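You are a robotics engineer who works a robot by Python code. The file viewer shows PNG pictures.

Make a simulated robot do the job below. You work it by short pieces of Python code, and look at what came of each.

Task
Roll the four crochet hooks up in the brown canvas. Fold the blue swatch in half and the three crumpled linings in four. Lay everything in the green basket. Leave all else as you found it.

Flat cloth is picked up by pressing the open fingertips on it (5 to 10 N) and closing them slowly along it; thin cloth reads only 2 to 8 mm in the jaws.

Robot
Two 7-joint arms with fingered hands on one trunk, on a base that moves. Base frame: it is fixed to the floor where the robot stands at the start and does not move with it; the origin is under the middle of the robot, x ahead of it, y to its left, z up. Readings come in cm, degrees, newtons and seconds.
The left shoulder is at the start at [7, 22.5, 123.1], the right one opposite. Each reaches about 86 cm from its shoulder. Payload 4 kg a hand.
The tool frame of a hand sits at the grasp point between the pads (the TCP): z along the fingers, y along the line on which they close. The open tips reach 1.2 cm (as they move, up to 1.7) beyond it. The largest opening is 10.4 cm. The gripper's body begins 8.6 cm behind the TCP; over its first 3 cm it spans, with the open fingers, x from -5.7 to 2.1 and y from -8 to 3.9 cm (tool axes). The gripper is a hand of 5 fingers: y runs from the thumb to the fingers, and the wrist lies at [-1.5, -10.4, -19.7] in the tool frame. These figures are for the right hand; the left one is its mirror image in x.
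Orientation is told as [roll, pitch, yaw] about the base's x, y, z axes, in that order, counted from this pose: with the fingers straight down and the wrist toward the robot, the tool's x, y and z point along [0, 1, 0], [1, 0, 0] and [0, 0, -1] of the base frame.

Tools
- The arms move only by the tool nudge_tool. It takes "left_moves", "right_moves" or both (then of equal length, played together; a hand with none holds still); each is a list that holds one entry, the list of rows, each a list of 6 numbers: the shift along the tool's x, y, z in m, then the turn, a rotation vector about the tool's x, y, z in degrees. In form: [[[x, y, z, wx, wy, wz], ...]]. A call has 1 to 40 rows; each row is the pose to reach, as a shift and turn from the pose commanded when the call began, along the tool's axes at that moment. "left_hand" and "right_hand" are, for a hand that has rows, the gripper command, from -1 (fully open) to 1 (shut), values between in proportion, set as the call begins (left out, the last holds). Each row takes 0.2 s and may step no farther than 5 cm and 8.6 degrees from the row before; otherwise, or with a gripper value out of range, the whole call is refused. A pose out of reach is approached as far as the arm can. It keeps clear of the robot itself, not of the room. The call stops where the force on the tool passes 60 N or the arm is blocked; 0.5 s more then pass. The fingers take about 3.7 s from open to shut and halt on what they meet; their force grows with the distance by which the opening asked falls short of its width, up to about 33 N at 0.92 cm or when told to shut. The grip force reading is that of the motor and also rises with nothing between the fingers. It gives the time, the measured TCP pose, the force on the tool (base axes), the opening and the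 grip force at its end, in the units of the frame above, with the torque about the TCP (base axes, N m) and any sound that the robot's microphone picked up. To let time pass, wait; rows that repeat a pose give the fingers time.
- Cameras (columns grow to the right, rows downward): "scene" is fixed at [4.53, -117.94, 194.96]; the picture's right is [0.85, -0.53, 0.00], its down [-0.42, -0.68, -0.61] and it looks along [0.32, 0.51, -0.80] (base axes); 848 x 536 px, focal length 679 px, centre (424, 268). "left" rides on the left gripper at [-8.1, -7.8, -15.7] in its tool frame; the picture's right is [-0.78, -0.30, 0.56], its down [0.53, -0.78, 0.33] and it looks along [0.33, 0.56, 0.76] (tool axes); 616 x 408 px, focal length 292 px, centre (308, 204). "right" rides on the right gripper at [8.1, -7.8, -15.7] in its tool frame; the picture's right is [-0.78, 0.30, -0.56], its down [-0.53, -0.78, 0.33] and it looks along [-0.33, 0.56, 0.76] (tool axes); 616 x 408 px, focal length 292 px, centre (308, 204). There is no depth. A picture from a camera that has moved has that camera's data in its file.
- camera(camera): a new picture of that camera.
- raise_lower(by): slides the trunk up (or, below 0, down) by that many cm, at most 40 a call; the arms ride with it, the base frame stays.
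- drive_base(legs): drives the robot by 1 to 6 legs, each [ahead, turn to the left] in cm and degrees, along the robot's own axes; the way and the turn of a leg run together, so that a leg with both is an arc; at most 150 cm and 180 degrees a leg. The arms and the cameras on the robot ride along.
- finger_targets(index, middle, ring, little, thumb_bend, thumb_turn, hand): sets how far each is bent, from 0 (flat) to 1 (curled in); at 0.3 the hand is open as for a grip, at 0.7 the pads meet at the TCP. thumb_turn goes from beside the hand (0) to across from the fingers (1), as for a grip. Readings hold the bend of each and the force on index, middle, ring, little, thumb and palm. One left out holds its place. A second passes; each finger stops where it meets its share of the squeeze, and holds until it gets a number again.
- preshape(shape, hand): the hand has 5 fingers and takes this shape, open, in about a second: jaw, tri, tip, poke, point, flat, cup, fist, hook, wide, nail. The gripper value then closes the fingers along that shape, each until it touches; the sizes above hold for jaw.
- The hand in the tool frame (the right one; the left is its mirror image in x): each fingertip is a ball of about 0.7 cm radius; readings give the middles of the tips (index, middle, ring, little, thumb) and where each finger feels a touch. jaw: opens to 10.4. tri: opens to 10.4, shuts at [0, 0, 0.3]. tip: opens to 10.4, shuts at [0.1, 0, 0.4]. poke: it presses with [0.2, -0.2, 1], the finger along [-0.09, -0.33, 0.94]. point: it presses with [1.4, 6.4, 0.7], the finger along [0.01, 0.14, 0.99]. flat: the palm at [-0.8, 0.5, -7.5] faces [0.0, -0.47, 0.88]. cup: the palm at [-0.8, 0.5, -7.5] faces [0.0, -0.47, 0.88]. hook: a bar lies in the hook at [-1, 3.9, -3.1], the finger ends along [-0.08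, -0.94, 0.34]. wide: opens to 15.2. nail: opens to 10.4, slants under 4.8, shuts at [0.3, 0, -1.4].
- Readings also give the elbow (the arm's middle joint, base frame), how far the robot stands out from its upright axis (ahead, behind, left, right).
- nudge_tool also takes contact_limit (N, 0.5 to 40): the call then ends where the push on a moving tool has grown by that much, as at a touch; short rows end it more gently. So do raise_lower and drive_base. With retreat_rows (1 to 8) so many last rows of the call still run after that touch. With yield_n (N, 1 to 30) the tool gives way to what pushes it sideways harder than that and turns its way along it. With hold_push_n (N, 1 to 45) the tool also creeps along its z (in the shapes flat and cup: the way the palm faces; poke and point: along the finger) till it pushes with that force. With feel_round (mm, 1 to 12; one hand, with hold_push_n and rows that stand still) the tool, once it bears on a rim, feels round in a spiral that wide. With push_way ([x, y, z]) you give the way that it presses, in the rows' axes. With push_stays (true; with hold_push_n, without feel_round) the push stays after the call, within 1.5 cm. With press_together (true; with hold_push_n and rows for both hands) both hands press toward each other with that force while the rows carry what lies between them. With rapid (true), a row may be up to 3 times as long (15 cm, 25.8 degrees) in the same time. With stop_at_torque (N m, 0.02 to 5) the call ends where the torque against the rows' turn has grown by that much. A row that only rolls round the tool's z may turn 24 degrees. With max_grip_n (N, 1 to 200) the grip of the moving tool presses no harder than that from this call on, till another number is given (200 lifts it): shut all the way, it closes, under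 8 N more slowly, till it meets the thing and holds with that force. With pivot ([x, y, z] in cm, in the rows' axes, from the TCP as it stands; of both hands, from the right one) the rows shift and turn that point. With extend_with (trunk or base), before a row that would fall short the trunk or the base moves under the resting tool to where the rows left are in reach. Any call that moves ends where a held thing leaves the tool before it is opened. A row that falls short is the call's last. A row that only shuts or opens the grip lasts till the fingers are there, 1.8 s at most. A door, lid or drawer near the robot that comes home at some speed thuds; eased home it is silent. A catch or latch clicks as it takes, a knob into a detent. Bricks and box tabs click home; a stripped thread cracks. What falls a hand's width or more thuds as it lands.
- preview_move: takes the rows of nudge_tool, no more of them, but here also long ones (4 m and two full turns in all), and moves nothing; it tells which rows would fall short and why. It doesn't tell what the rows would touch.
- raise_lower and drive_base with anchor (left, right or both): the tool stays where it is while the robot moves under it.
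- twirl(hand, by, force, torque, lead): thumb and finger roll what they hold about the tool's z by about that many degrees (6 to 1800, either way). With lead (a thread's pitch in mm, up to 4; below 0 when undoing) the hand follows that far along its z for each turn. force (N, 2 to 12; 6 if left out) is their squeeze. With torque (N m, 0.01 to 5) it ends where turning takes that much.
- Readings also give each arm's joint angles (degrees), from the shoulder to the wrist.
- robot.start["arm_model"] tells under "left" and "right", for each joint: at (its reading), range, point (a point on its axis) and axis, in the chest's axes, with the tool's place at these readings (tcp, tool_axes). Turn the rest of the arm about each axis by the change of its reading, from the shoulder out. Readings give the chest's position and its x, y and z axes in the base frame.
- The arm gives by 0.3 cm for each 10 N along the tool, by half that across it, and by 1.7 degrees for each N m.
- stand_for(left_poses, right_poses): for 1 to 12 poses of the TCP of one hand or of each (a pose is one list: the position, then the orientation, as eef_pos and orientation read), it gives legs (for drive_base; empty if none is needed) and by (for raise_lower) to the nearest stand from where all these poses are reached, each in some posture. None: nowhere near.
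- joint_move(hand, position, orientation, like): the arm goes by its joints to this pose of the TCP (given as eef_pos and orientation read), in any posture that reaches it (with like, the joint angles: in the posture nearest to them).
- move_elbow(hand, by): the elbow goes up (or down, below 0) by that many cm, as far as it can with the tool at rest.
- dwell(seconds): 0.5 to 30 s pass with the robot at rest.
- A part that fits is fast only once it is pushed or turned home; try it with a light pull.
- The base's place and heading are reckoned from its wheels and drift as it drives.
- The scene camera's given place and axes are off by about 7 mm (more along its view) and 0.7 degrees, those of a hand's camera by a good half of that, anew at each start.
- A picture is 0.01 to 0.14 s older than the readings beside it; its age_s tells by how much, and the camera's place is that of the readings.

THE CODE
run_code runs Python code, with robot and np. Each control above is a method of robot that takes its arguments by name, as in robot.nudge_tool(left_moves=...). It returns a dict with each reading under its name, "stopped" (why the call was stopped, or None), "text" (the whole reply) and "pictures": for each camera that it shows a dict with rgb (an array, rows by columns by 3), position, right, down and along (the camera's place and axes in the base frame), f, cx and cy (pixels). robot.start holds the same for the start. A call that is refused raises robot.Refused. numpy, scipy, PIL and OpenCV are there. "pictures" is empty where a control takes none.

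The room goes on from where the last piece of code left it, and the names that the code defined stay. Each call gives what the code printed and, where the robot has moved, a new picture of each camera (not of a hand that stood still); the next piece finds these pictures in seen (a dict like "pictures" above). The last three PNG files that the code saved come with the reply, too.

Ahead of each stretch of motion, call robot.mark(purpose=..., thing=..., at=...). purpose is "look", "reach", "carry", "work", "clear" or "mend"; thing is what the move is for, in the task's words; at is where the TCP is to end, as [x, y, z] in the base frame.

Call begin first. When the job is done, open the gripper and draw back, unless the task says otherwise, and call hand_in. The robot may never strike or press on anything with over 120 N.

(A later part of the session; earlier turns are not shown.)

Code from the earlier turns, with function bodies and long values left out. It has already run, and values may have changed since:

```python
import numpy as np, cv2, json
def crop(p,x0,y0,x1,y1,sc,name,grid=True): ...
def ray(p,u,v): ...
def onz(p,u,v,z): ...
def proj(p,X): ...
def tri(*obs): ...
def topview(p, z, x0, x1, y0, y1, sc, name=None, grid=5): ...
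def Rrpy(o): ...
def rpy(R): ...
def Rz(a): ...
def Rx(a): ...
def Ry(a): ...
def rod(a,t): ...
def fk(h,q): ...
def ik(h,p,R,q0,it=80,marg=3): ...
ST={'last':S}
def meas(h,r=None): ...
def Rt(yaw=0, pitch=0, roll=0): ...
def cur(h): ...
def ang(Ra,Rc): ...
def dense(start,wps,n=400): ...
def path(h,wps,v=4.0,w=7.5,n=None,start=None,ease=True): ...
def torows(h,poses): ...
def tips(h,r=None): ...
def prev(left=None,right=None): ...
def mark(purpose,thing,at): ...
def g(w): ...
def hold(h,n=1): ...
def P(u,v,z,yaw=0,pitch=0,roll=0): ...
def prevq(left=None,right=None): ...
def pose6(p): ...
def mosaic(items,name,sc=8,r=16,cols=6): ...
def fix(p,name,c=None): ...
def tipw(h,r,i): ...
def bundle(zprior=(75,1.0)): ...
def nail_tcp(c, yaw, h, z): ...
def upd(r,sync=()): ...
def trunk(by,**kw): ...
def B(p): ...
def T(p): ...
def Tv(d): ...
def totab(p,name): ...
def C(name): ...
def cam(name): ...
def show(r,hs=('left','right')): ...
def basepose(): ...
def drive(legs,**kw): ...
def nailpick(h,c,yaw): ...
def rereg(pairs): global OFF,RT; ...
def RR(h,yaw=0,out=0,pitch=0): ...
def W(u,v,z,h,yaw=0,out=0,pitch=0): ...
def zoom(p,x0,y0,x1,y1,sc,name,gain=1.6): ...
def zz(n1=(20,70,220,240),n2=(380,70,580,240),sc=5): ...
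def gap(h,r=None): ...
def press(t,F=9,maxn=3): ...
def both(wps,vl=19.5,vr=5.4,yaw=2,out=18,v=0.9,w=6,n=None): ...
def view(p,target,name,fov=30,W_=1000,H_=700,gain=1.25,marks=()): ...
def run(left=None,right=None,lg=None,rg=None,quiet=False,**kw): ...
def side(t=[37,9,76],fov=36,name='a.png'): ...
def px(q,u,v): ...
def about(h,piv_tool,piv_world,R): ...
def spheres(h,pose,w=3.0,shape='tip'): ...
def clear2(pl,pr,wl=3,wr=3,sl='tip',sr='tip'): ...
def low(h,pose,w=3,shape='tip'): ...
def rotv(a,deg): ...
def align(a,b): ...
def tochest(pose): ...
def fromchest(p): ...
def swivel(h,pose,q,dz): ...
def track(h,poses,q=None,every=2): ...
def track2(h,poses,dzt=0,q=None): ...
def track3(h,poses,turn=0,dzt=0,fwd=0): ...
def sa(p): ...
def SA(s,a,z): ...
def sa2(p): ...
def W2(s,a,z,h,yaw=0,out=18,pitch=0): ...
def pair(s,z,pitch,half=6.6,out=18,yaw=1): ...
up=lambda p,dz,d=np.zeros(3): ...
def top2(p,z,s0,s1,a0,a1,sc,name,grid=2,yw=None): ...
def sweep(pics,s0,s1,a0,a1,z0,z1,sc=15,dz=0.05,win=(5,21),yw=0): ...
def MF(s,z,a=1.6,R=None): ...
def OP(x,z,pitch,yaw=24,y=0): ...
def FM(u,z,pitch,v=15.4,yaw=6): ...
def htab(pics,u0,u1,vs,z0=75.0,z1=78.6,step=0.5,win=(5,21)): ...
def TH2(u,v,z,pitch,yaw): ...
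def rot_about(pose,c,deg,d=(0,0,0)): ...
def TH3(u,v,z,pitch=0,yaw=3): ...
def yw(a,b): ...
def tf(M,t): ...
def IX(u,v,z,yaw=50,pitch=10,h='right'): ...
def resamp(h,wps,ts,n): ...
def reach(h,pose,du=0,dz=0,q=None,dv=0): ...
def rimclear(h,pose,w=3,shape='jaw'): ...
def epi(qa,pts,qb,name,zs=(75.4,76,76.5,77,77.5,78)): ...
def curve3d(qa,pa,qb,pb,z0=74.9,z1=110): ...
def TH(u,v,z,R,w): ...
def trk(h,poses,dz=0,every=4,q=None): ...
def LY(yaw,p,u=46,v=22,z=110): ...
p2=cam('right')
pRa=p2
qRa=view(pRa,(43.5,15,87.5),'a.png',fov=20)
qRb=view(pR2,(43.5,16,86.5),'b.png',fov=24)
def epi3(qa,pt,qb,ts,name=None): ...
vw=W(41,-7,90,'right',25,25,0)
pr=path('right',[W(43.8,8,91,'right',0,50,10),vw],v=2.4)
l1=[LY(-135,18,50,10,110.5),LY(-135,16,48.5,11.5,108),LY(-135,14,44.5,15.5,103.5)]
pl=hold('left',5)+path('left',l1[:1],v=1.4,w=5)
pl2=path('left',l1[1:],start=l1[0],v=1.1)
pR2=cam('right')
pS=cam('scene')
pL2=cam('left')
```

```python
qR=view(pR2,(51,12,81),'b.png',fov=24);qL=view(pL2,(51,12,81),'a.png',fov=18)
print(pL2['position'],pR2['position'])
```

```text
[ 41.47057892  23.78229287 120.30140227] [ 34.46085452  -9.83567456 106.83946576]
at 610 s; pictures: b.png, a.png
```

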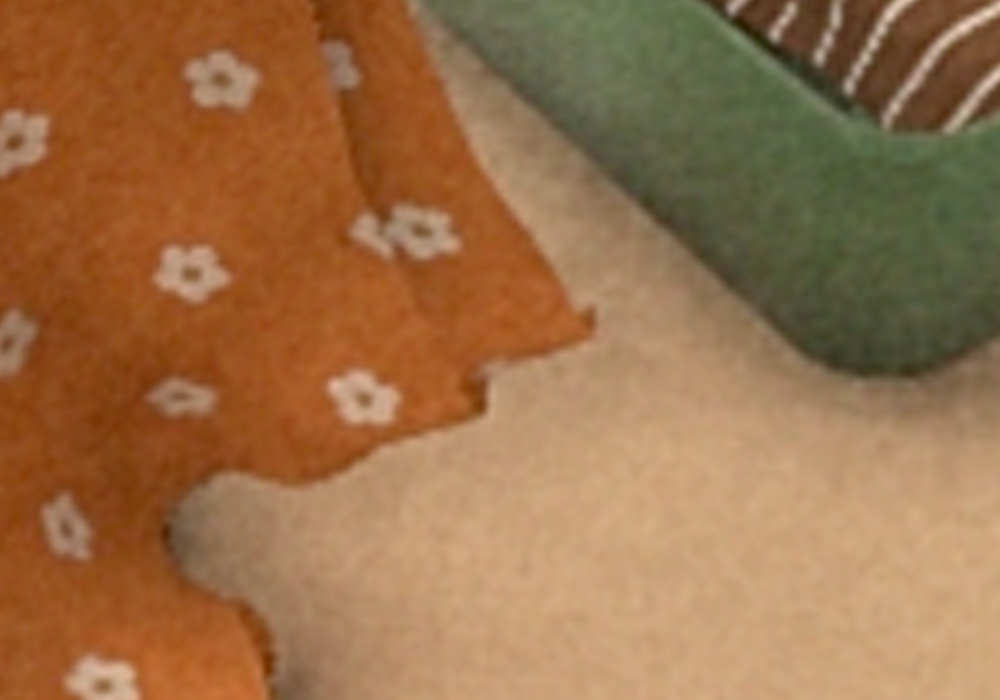

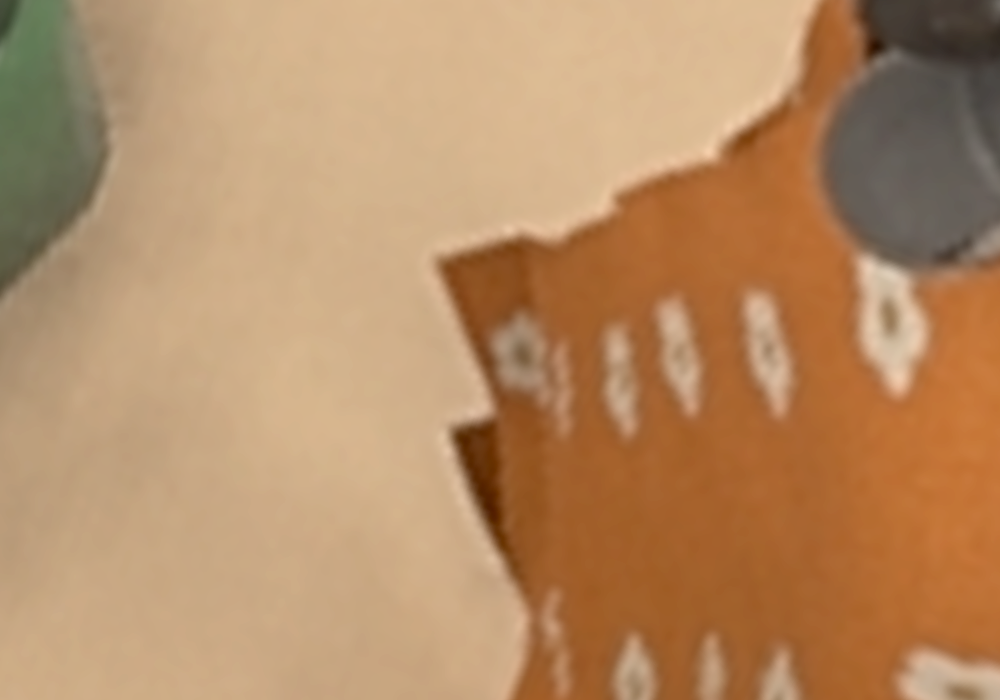

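```python
for nm,a in [('tipL1',(438,261)),('tipL2',(450,430)),('flower',(519,353)),('edge1',(525,236)),('edge2',(620,198))]:
    print(nm,[ (k,tri((qL,*a),(qR,*b))) for k,b in [('B',(594,310)),('B2',(594,335)),('D',(485,410)),('Bfl',(422,232)),('Bfl0',(495,368))] if tri((qL,*a),(qR,*b))[1][0]<0.6])
print(curve3d(qR,[(572,303),(520,225),(470,150),(420,20)],qL,[(438,261),(525,236),(555,245),(620,198),(720,158),(800,95),(815,10)]))
print(curve3d(qR,[(594,335),(540,355),(490,372)],qL,[(438,261),(470,335),(497,415),(505,540),(528,620)]))
```

```text
tipL1 [('B', (array([52.47, 11.58, 81.31]), [0.1, 0.1])), ('B2', (array([52.51, 11.48, 80.86]), [0.01, 0.01]))]
tipL2 [('D', (array([51.28, 12.75, 78.91]), [0.02, 0.02])), ('Bfl', (array([50.56, 13.65, 82.52]), [0.12, 0.12])), ('Bfl0', (array([51.32, 12.86, 79.65]), [0.2, 0.2]))]
flower [('D', (array([50.74, 11.71, 80.17]), [0.23, 0.23])), ('Bfl', (array([50.1 , 12.67, 83.53]), [0.08, 0.08])), ('Bfl0', (array([50.79, 11.84, 80.85]), [0.02, 0.02]))]
edge1 [('B', (array([51.67, 10.81, 82.23]), [0.23, 0.23])), ('B2', (array([51.7 , 10.71, 81.81]), [0.14, 0.14]))]
edge2 [('B', (array([50.86,  9.95, 83.26]), [0.3, 0.3])), ('B2', (array([50.88,  9.84, 82.87]), [0.22, 0.22])), ('Bfl', (array([49.52, 11.05, 85.23]), [0.57, 0.57])), ('Bfl0', (array([50.13, 10.16, 82.85]), [0.55, 0.55]))]
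[(array([52.08, 11.53, 81.77]), [0.0, 0.0]), (array([51.  , 11.5 , 83.96]), [0.0, 0.0]), (array([50.38, 11.91, 85.43]), [0.0, 0.0]), (array([50.11, 12.7 , 87.4 ]), [0.0, 0.0])]
[(array([52.51, 11.48, 80.86]), [0.01, 0.01]), (array([51.72, 11.87, 80.58]), [0.01, 0.01]), (array([51.02, 12.27, 80.3 ]), [0.01, 0.01])]
at 610 s; pictures: none, as the robot has not moved
```

```python
gr=W(51.05,11.9,82.4,'right',70,25,0);pre=(gr[0]-5*gr[1][:,2],gr[1])
pr=path('right',[W(49,2,89,'right',55,25,0),pre,gr],v=1.8,w=7)
print(len(pr),min(clear2(cur('left'),b,0,3,'jaw','jaw')[0] for b in pr),min(rimclear('right',b) for b in pr),low('right',gr,3,'jaw'));track('right',pr,every=5)
mark('reach','orange lining: next corner',gr[0])
r=run(right=pr,rg=g(2.8))
pR2=cam('right');pL2=cam('left')
qR=view(pR2,(51,12,82),'b.png',fov=40,marks=[gr[0]]);qL=view(pL2,(51,12,81),'a.png',fov=20,marks=[gr[0]])
```

```text
18 3.5 2.0 79.46
0 [ 58  74 -93 122  63 -24  38] err 0.0 elb(chest) [ 17. -54.  -6.] wr [ 35. -32. -19.]
5 [ 65  55 -93 103 100 -33  -5] err 0.0 elb(chest) [ 25. -49.  -9.] wr [ 45. -27. -19.]
10 [ 66  36 -89  83 111 -46 -24] err 0.0 elb(chest) [ 32. -40. -11.] wr [ 53. -20. -20.]
15 [ 62  23 -88  66 114 -51 -36] err 0.0 elb(chest) [ 35. -33. -14.] wr [ 56. -14. -25.]
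17 [ 61  23 -88  66 113 -49 -37] err 0.0 elb(chest) [ 34. -33. -15.] wr [ 55. -14. -26.]
t 614.0 stopped: None chest z 125.89
  right uvz [51.02 11.9  82.37] rpy [25.3  0.1 70.1] F [ 0.5 -0.5 -0.5] w 2.75 gf 0.1 ff [0.0, 0.0, 0.1, 0.1, 0.1, 0.0]
    idx [51.12 14.11 82.31] thb [50.18  9.87 82.08] mid [52.6 13.7 81.6] q [60, 23, -88, 66, 113, -50, -37] elb [ 36. -22. 110.]
  | stops so far: 1
at 614 s; pictures: scene, right, b.png, a.png
```

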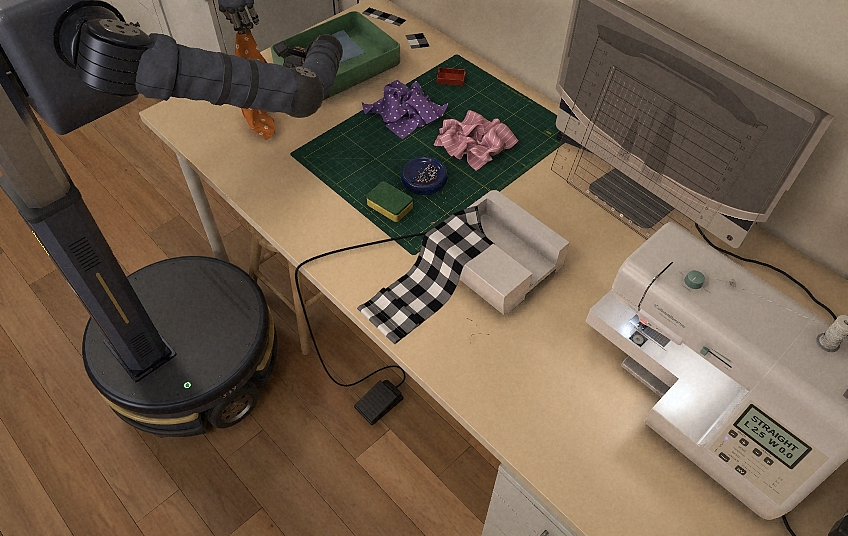

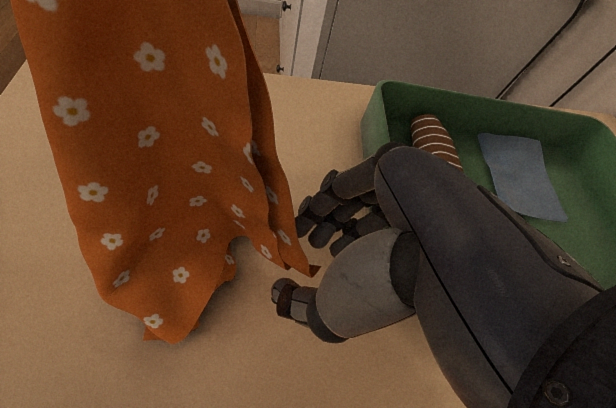

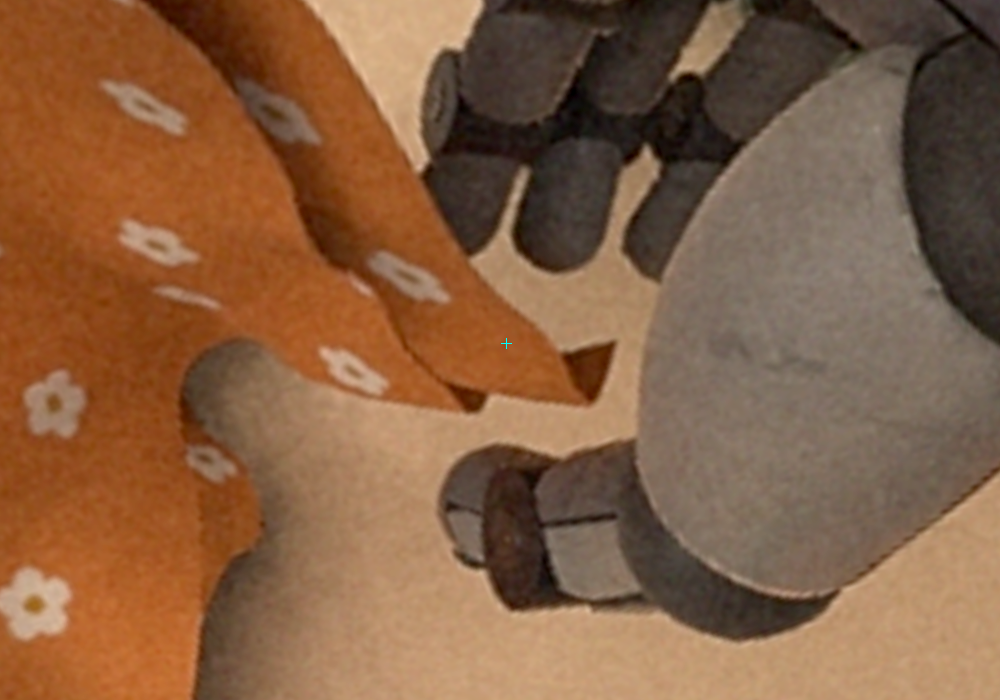

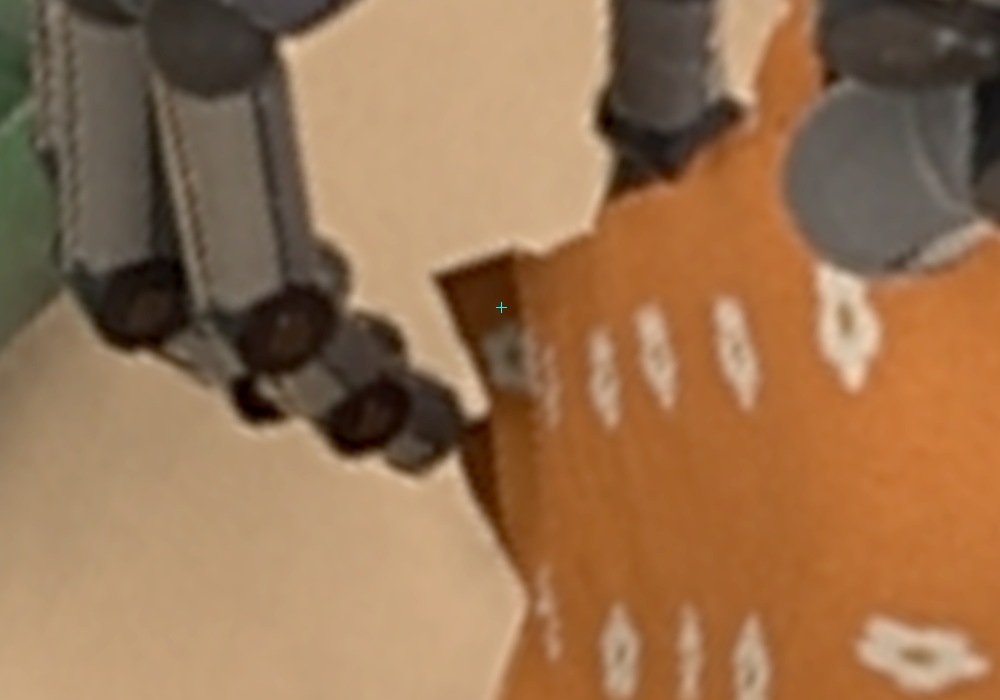

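```python
print(tri((qR,615,342),(qL,433,275)),tri((qR,588,404),(qL,515,250)),tri((qR,487,396),(qL,455,428)))
r=run(right=hold('right',8),rg=1,max_grip_n=20)
m=W(50,4,89,'right',50,25,0)
mark('work','orange lining: spread out',m[0])
r=run(right=path('right',[m],v=1.5,w=5))
pR2=cam('right');pL2=cam('left')
qR=view(pR2,(48,9,88),'b.png',fov=75);qL=view(pL2,(48,9,86),'a.png',fov=45)
```

```text
(array([52.56, 11.79, 81.32]), [0.11, 0.11]) (array([51.73, 10.88, 81.84]), [0.12, 0.12]) (array([51.17, 12.71, 78.57]), [0.14, 0.14])
t 617.5 stopped: None chest z 125.89
  right uvz [51.01 11.9  82.38] rpy [25.3  0.2 70.2] F [ 0.4 -0.4 -0.4] w 0.0 gf 19.7 ff [0.1, 0.0, 0.0, 0.1, 0.0, 0.0]
    idx [50.46 12.64 82.2 ] thb [50.89 11.64 82.02] mid [51.9 11.9 81.5] q [60, 23, -88, 66, 113, -50, -37] elb [ 36. -22. 111.]
  | stops so far: 1
t 619.6 stopped: None chest z 125.92
  right uvz [50.06  3.94 89.01] rpy [24.8  0.  50. ] F [ 1.9 -1.3 -2. ] w 0.0 gf 20.1 ff [0.0, 0.1, 0.0, 0.1, 0.0, 0.0]
    idx [49.8   4.82 88.83] thb [49.86  3.74 88.65] mid [50.9  3.6 88.1] q [67, 45, -92, 94, 102, -36, -7] elb [ 32. -33. 116.]
  | stops so far: 1
at 620 s; pictures: scene, right, b.png, a.png
```

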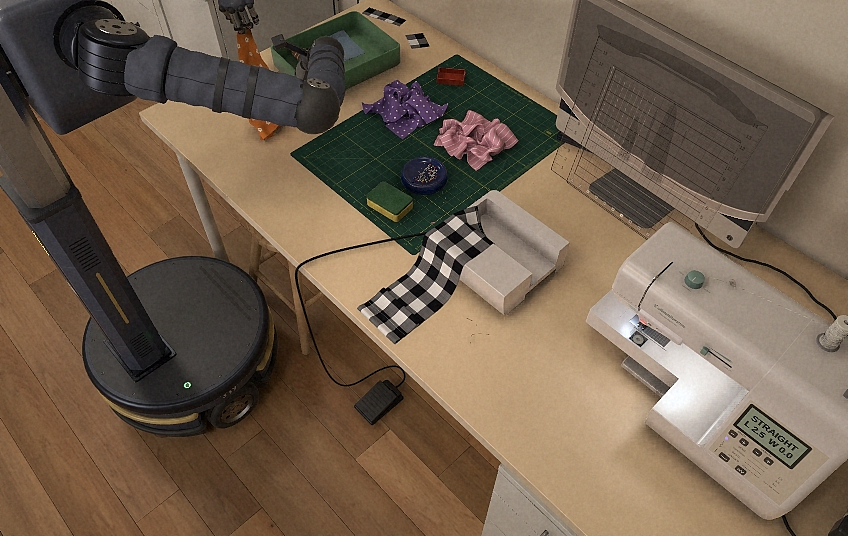

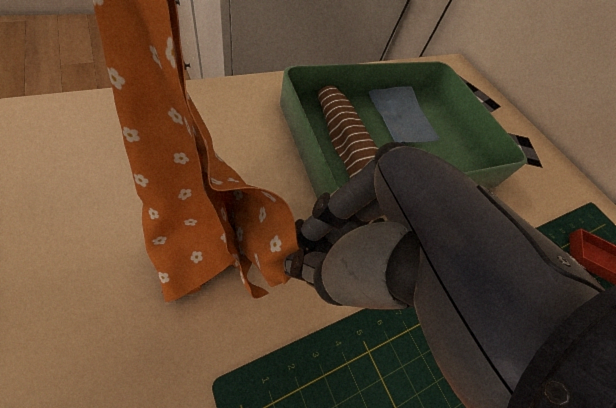

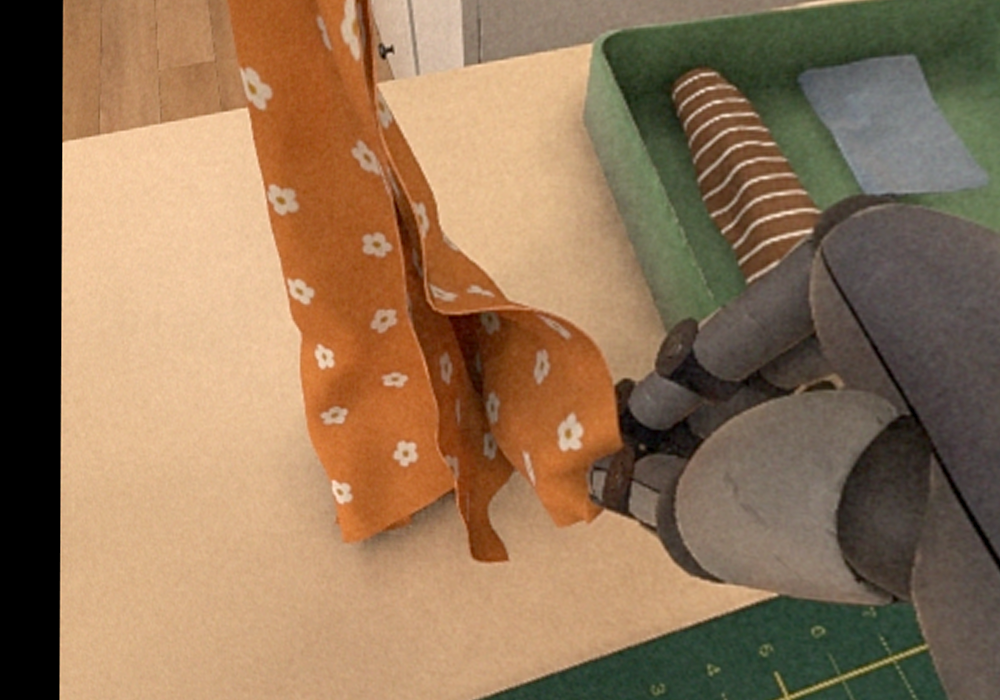

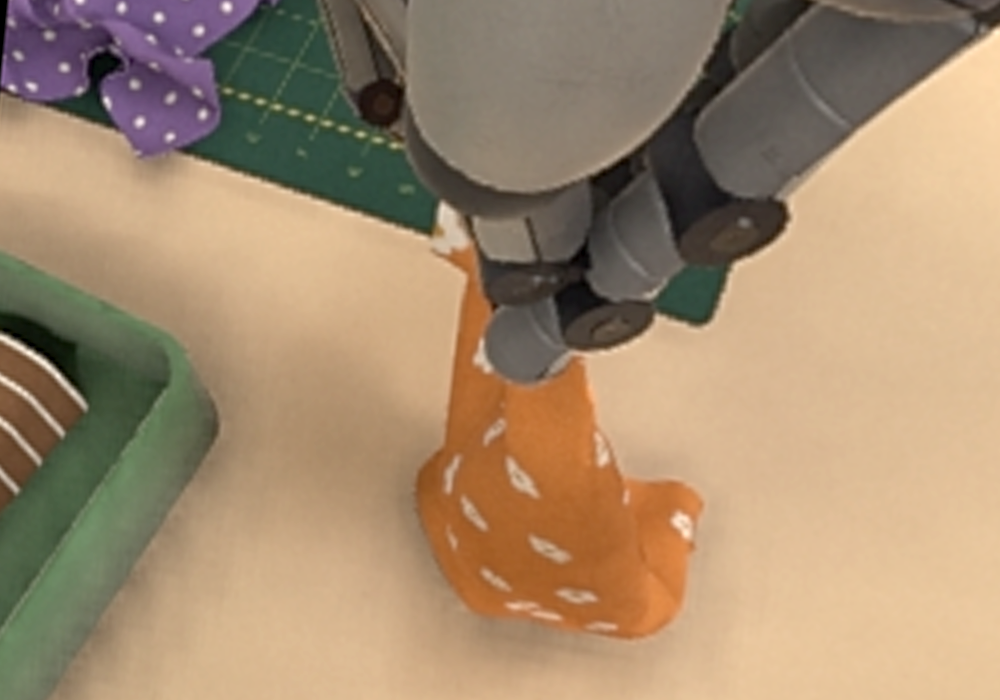

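```python
import inspect
from PIL import Image
for n in ['scene','left','right']:
    p=cam(n)
    Image.fromarray(p['rgb']).save(f'/tmp/now_{n}.png')
print(cur('left'),cur('right'))
```

```text
(array([ 44.5,  15.5, 103.5]), array([[ 7.07106781e-01, -6.86102688e-01,  1.71064613e-01],
       [-7.07106781e-01, -6.86102688e-01,  1.71064613e-01],
       [ 2.77555756e-17, -2.41921896e-01, -9.70295726e-01]])) (array([50.,  4., 89.]), array([[-0.69427204,  0.64278761, -0.32374437],
       [ 0.58256342,  0.76604444,  0.27165378],
       [ 0.42261826,  0.        , -0.90630779]]))
at 620 s; pictures: now_scene.png, now_left.png, now_right.png
```

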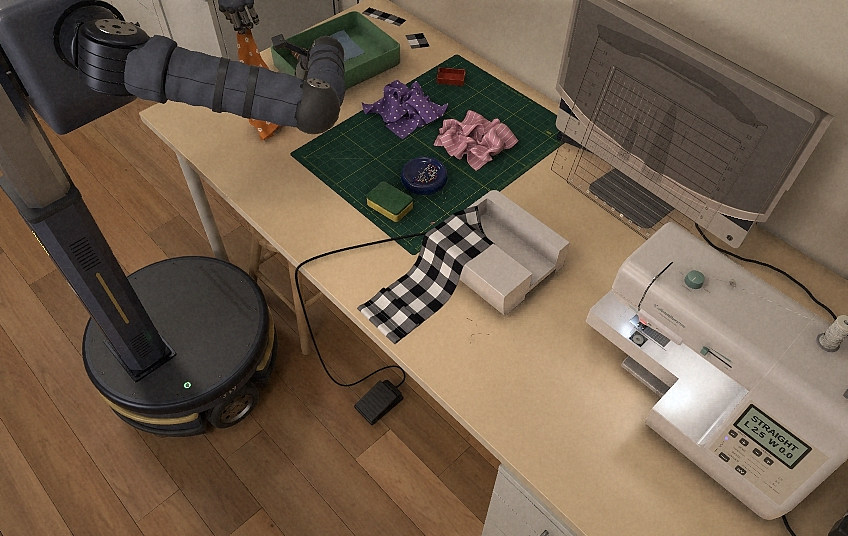

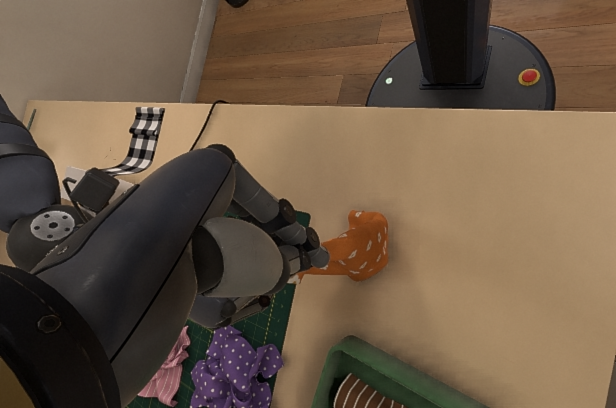

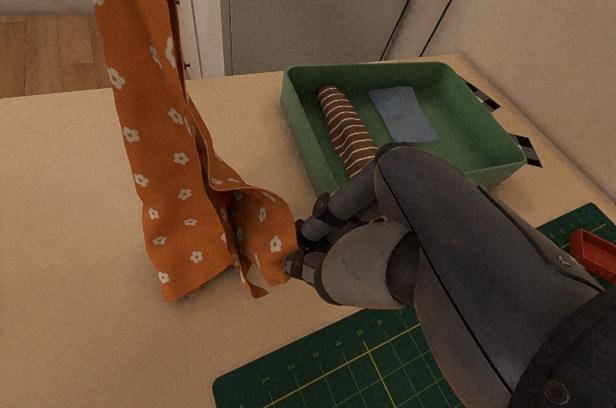

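```python
show(ST['last'])
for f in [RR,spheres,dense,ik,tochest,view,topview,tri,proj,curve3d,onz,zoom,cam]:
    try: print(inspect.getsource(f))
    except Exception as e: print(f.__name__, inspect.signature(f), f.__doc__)
print(robot.start['arm_model']['left'].keys() if isinstance(robot.start['arm_model']['left'],dict) else robot.start['arm_model']['left'])
for yaw,p in [(-135,14),(-150,14),(-165,20),(-180,25)]:
    for pos in [(38,30,106),(55,31,89),(42,31,77.5)]:
        print(yaw,p,pos,reach('left',LY(yaw,p,*pos)))
for yi,o,p in [(50,25,0),(35,10,0),(20,5,0),(20,5,-15)]:
    for pos in [(38,8,106),(55,8,89),(40,8,77.5)]:
        print(yi,o,p,pos,reach('right',W(*pos,'right',yi,o,p)))
```

```text
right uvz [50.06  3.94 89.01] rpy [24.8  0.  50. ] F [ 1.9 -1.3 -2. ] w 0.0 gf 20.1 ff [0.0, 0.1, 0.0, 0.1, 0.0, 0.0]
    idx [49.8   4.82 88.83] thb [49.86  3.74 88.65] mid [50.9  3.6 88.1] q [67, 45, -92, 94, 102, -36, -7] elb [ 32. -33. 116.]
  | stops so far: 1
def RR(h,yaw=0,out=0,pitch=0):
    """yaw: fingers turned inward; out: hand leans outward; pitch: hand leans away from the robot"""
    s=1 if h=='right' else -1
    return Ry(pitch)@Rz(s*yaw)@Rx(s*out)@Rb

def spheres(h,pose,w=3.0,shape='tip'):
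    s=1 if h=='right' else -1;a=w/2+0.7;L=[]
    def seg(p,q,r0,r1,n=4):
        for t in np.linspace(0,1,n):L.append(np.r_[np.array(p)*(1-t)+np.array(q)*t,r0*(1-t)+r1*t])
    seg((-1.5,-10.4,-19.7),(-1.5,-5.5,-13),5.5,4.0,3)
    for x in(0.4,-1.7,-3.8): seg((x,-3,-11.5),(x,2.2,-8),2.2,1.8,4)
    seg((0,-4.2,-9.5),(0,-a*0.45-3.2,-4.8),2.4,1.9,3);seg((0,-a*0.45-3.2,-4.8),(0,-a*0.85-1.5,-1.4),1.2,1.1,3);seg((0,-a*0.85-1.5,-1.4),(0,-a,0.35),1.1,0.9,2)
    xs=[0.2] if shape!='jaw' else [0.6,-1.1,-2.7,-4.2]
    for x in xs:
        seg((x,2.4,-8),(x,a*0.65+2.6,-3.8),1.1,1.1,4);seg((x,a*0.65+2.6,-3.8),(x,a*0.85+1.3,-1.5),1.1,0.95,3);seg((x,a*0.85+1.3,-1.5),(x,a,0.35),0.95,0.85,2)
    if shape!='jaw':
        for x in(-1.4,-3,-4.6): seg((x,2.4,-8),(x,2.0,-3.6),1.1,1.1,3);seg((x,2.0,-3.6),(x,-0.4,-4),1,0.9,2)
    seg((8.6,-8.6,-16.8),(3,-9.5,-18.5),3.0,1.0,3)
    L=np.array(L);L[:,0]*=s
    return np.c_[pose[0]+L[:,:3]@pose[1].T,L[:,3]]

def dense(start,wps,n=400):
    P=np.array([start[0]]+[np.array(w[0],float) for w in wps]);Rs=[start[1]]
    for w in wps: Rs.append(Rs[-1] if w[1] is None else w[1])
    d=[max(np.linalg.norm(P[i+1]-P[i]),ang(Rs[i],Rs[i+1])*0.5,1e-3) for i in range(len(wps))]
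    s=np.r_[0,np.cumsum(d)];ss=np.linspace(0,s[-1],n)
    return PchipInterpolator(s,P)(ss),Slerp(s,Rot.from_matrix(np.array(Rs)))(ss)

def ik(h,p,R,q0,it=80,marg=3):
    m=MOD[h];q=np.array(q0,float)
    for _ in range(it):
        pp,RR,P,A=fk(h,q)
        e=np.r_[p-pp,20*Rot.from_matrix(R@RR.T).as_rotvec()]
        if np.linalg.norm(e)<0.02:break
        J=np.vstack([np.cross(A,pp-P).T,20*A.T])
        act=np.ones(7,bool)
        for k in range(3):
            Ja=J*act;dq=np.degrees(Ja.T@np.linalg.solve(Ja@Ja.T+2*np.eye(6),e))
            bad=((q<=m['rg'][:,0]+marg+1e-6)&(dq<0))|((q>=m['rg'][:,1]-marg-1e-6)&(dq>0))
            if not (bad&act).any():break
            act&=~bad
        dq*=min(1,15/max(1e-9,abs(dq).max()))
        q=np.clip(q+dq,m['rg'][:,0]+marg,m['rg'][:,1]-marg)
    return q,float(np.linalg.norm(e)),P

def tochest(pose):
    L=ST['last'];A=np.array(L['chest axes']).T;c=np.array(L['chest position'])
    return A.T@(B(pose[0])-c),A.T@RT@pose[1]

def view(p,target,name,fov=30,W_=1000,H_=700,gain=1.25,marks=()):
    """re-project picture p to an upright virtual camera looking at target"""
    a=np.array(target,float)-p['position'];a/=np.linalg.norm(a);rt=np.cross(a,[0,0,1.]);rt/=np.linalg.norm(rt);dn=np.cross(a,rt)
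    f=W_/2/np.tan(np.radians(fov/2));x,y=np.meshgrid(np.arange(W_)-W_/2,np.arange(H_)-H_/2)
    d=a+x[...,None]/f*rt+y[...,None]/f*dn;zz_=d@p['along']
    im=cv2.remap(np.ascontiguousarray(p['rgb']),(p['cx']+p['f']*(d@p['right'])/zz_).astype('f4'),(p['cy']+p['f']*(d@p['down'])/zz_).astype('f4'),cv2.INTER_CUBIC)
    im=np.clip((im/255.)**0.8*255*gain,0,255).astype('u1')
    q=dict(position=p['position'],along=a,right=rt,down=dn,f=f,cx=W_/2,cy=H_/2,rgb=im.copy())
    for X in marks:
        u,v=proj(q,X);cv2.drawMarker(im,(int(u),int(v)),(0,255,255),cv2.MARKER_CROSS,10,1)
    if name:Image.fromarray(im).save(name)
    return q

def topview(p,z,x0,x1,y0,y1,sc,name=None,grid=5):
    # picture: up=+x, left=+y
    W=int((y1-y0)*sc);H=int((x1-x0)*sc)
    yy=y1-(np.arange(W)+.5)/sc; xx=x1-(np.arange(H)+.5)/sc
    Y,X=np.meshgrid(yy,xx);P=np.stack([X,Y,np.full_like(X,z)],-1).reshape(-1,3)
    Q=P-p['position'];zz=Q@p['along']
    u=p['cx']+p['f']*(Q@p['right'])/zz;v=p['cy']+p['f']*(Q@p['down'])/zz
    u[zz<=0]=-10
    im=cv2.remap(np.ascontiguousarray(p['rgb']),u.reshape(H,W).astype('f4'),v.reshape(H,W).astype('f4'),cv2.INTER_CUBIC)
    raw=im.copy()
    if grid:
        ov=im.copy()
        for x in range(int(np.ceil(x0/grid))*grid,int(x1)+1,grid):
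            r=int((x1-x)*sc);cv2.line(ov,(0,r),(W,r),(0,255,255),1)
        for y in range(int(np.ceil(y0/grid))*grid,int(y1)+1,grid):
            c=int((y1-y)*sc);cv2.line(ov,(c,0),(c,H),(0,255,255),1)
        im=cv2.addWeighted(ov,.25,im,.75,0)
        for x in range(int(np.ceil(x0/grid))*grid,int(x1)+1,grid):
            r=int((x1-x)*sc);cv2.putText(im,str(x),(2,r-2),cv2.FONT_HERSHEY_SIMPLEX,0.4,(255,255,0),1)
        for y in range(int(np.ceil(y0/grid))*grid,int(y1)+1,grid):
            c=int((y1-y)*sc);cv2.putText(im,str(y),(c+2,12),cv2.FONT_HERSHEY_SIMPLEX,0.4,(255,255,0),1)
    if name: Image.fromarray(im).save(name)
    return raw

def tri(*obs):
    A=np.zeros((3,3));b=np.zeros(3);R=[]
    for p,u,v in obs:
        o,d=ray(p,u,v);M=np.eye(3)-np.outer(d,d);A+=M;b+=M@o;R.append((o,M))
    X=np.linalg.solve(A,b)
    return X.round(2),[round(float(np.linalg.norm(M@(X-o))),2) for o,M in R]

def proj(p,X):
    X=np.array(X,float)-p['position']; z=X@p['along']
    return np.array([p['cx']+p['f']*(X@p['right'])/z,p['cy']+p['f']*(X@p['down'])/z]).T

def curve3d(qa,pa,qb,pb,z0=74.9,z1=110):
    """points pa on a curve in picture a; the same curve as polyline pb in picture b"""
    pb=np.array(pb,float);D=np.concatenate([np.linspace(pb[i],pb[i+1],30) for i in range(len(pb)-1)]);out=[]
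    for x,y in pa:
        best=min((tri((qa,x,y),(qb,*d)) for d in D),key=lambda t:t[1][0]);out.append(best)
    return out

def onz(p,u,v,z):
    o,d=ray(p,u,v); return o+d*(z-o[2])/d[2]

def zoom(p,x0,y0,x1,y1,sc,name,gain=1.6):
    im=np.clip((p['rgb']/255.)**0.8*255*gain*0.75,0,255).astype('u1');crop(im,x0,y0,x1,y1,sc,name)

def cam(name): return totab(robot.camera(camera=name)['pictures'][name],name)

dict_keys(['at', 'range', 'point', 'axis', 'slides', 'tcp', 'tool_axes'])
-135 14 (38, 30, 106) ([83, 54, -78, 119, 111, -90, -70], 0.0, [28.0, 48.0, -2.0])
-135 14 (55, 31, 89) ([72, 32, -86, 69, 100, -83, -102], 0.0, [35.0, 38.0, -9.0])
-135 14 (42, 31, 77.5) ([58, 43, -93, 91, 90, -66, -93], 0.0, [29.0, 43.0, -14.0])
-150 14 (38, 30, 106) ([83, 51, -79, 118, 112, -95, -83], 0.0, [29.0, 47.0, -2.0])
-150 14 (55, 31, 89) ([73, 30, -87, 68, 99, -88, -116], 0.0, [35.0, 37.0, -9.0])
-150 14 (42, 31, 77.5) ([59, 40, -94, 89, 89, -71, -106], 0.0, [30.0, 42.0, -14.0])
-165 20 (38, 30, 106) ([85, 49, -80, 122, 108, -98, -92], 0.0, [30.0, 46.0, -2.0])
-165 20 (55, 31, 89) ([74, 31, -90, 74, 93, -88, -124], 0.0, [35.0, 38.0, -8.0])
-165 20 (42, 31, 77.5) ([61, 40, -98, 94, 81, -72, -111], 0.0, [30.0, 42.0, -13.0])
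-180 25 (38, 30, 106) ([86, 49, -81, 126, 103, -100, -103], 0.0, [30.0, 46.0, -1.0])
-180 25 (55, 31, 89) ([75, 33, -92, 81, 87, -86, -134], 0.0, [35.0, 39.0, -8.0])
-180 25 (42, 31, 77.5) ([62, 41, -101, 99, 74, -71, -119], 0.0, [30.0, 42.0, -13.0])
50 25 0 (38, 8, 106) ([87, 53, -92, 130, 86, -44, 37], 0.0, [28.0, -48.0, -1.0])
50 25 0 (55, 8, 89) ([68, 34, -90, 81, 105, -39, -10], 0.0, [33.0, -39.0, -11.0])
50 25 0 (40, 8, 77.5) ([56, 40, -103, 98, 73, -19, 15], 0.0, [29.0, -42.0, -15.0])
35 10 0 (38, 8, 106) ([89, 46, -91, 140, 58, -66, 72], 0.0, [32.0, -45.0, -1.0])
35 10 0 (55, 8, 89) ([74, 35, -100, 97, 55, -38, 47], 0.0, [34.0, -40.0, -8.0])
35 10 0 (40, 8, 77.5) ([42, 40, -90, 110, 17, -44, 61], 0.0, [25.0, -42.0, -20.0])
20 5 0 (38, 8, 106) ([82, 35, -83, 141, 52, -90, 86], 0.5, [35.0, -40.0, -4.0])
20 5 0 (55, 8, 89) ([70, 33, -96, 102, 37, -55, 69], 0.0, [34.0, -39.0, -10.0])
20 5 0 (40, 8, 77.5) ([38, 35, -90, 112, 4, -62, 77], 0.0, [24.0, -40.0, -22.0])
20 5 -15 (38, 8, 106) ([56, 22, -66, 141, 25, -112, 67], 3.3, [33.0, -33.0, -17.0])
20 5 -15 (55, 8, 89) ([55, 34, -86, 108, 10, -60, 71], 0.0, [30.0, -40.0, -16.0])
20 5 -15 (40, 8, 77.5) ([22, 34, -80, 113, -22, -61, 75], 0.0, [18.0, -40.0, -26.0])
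at 620 s; pictures: none, as the robot has not moved
```

```python
pL=LY(-160,20,41,30,105.5);pR=W(41.5,8,104.5,'right',35,10,0)
n=12
a_=resamp('left',[cur('left'),pL],[0,1],n);b_=resamp('right',[cur('right'),pR],[0,1],n)
print([ (round(np.linalg.norm(x[0]-y[0]),1),clear2(x,y,0,0,'jaw','jaw')[0]) for x,y in zip(a_,b_)])
trk('right',b_)
mark('work','orange lining',pR[0])
r=run(left=a_,right=b_)
```

```text
[(np.float64(19.1), 7.7), (np.float64(18.8), 8.0), (np.float64(18.6), 8.4), (np.float64(18.4), 9.0), (np.float64(18.5), 9.8), (np.float64(18.7), 10.4), (np.float64(19.1), 10.9), (np.float64(19.6), 11.4), (np.float64(20.3), 12.0), (np.float64(20.9), 12.6), (np.float64(21.5), 13.2), (np.float64(22.0), 13.7)]
0 [ 68  46 -94  97  99 -35  -2] err 0.0 elb(chest) [ 30. -45.  -9.] wr [ 48. -22. -19.]
4 [ 77  49 -98 113  75 -37  31] err 0.0 elb(chest) [ 30. -46.  -5.] wr [ 43. -19. -13.]
8 [ 83  48 -94 128  60 -52  56] err 0.0 elb(chest) [ 30. -46.  -3.] wr [ 37. -16.  -6.]
11 [ 87  45 -92 133  58 -62  66] err 0.0 elb(chest) [ 32. -45.  -1.] wr [ 35. -14.  -2.]
t 622.8 stopped: None chest z 125.73
  left uvz [ 40.89  30.09 105.49] rpy [ 1.000e-01  2.020e+01 -1.598e+02] F [ 0.7 -3.4  0.7] w 0.0 gf 20.5 ff [0.0, 0.0, 0.0, 0.0, 0.0, 0.0]
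    idx [ 41.07  30.91 105.57] thb [ 40.83  29.63 105.32] mid [ 40.7  28.7 104.5] q [85, 48, -81, 116, 106, -97, -91] elb [ 30.  57. 124.]
  right uvz [ 41.51   8.08 104.55] rpy [10.1 -0.2 34.9] F [ 1.5  2.3 -1.2] w 0.0 gf 20.2 ff [0.0, 0.0, 0.1, 0.0, 0.0, 0.1]
    idx [ 41.53   8.94 104.18] thb [ 41.33   7.92 104.17] mid [ 42.4   7.4 103.9] q [86, 46, -90, 134, 58, -62, 66] elb [ 34. -33. 124.]
  | stops so far: 1
at 623 s; pictures: scene, right, left
```

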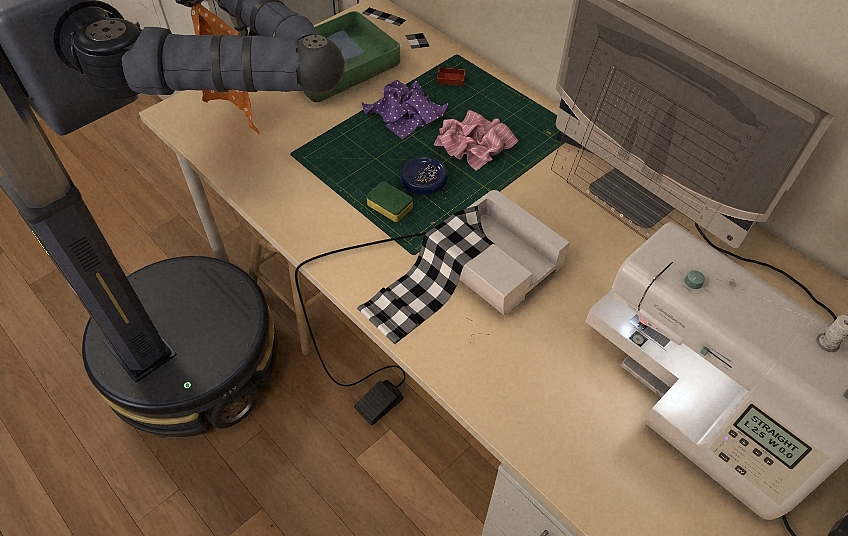

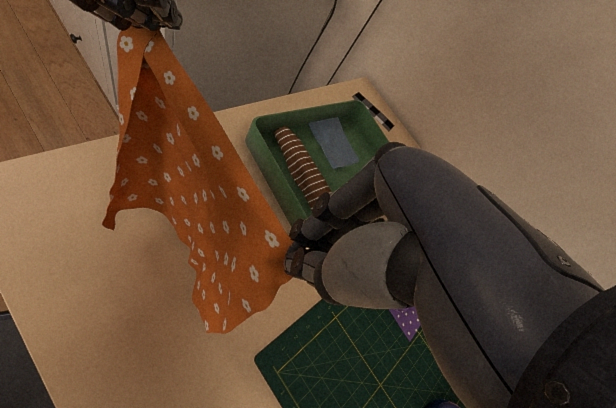

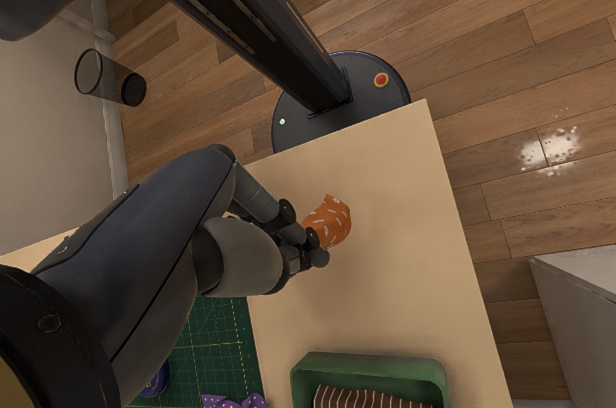

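```python
pr=cam('right');ps=cam('scene');pl=cam('left')
qr=view(pr,(41,19,92),'/tmp/a.png',fov=75)
qs=view(ps,(41,19,92),'/tmp/b.png',fov=16)
zoom(pr,80,0,240,120,6,'/tmp/c.png')
```

```text
at 625 s; pictures: a.png, b.png, c.png
```

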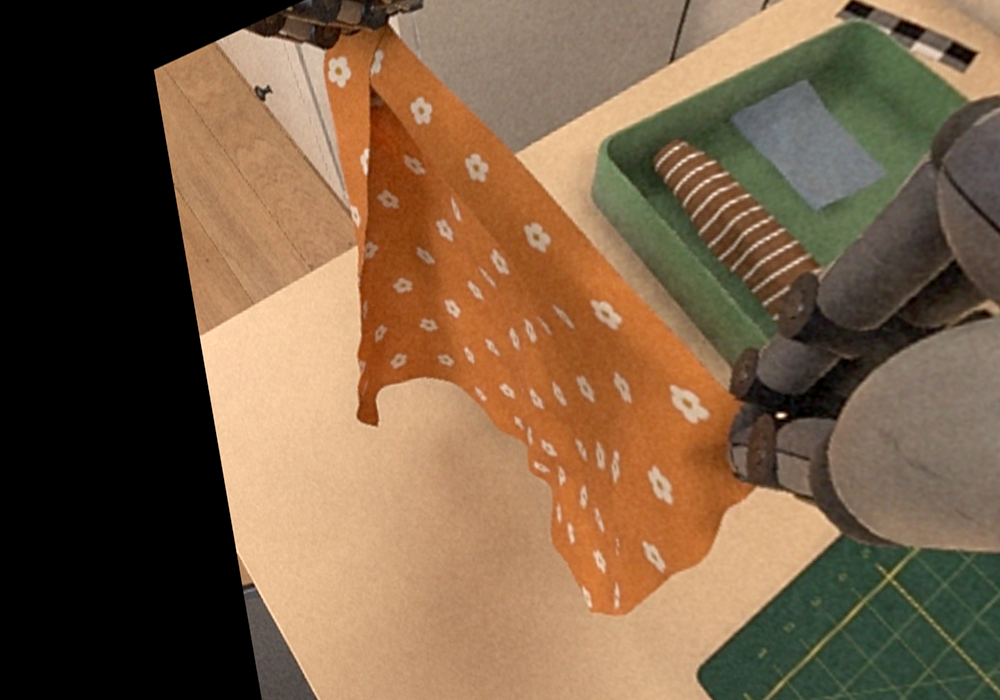

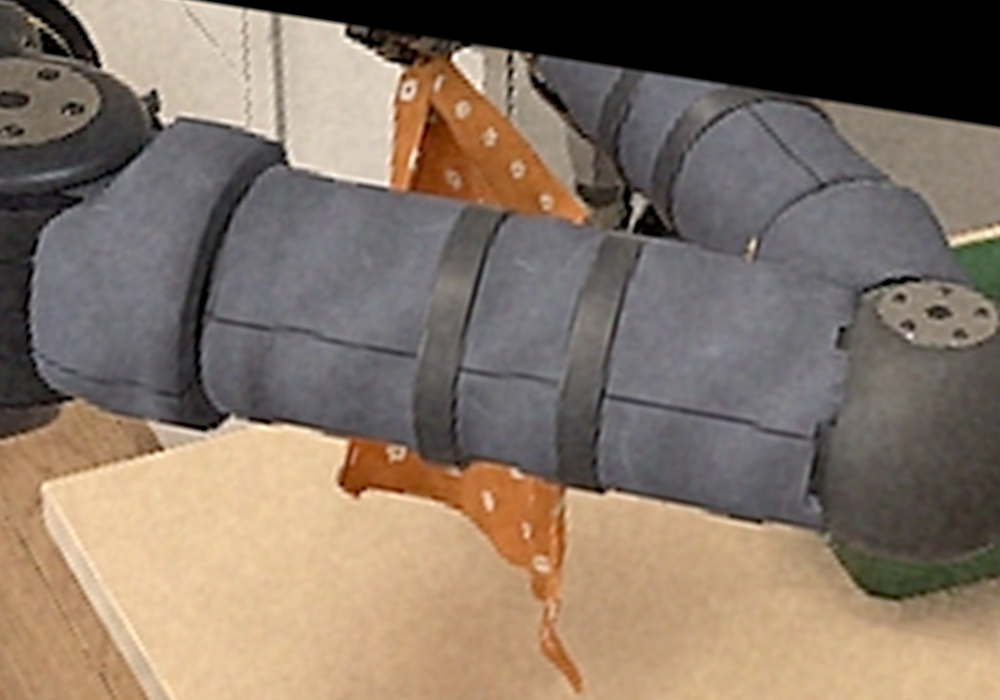

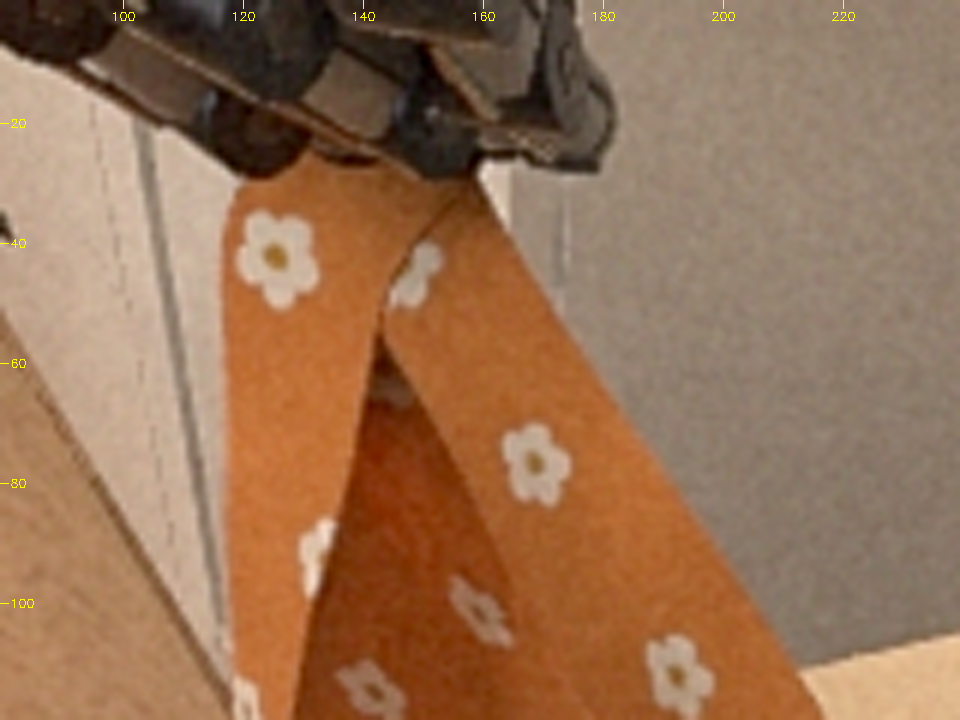

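```python
print(tri((qr,368,423),(qs,353,494)))
for a in [(615,613),(595,608),(585,595)]: print(a,tri((qr,*a),(qs,580,691)))
print(tri((qr,460,385),(qs,462,508)))
print(tri((qr,530,455),(qs,490,550)),tri((qr,552,530),(qs,535,600)))
zoom(pl,280,170,380,290,7,'/tmp/a.png')
view(pr,(41,10,85),'/tmp/b.png',fov=35)
view(ps,(41,12,82),'/tmp/c.png',fov=9)
```

```text
(array([34.3 , 23.51, 81.79]), [0.22, 0.22])
(615, 613) (array([39.93,  6.1 , 79.92]), [0.18, 0.18])
(595, 608) (array([39.72,  6.82, 79.3 ]), [0.32, 0.32])
(585, 595) (array([39.96,  7.69, 78.52]), [0.48, 0.48])
(array([40.82, 23.65, 78.74]), [0.03, 0.03])
(array([40.37, 16.46, 81.4 ]), [0.97, 0.97]) (array([39.72, 11.74, 81.56]), [0.06, 0.06])
at 625 s; pictures: a.png, b.png, c.png
```

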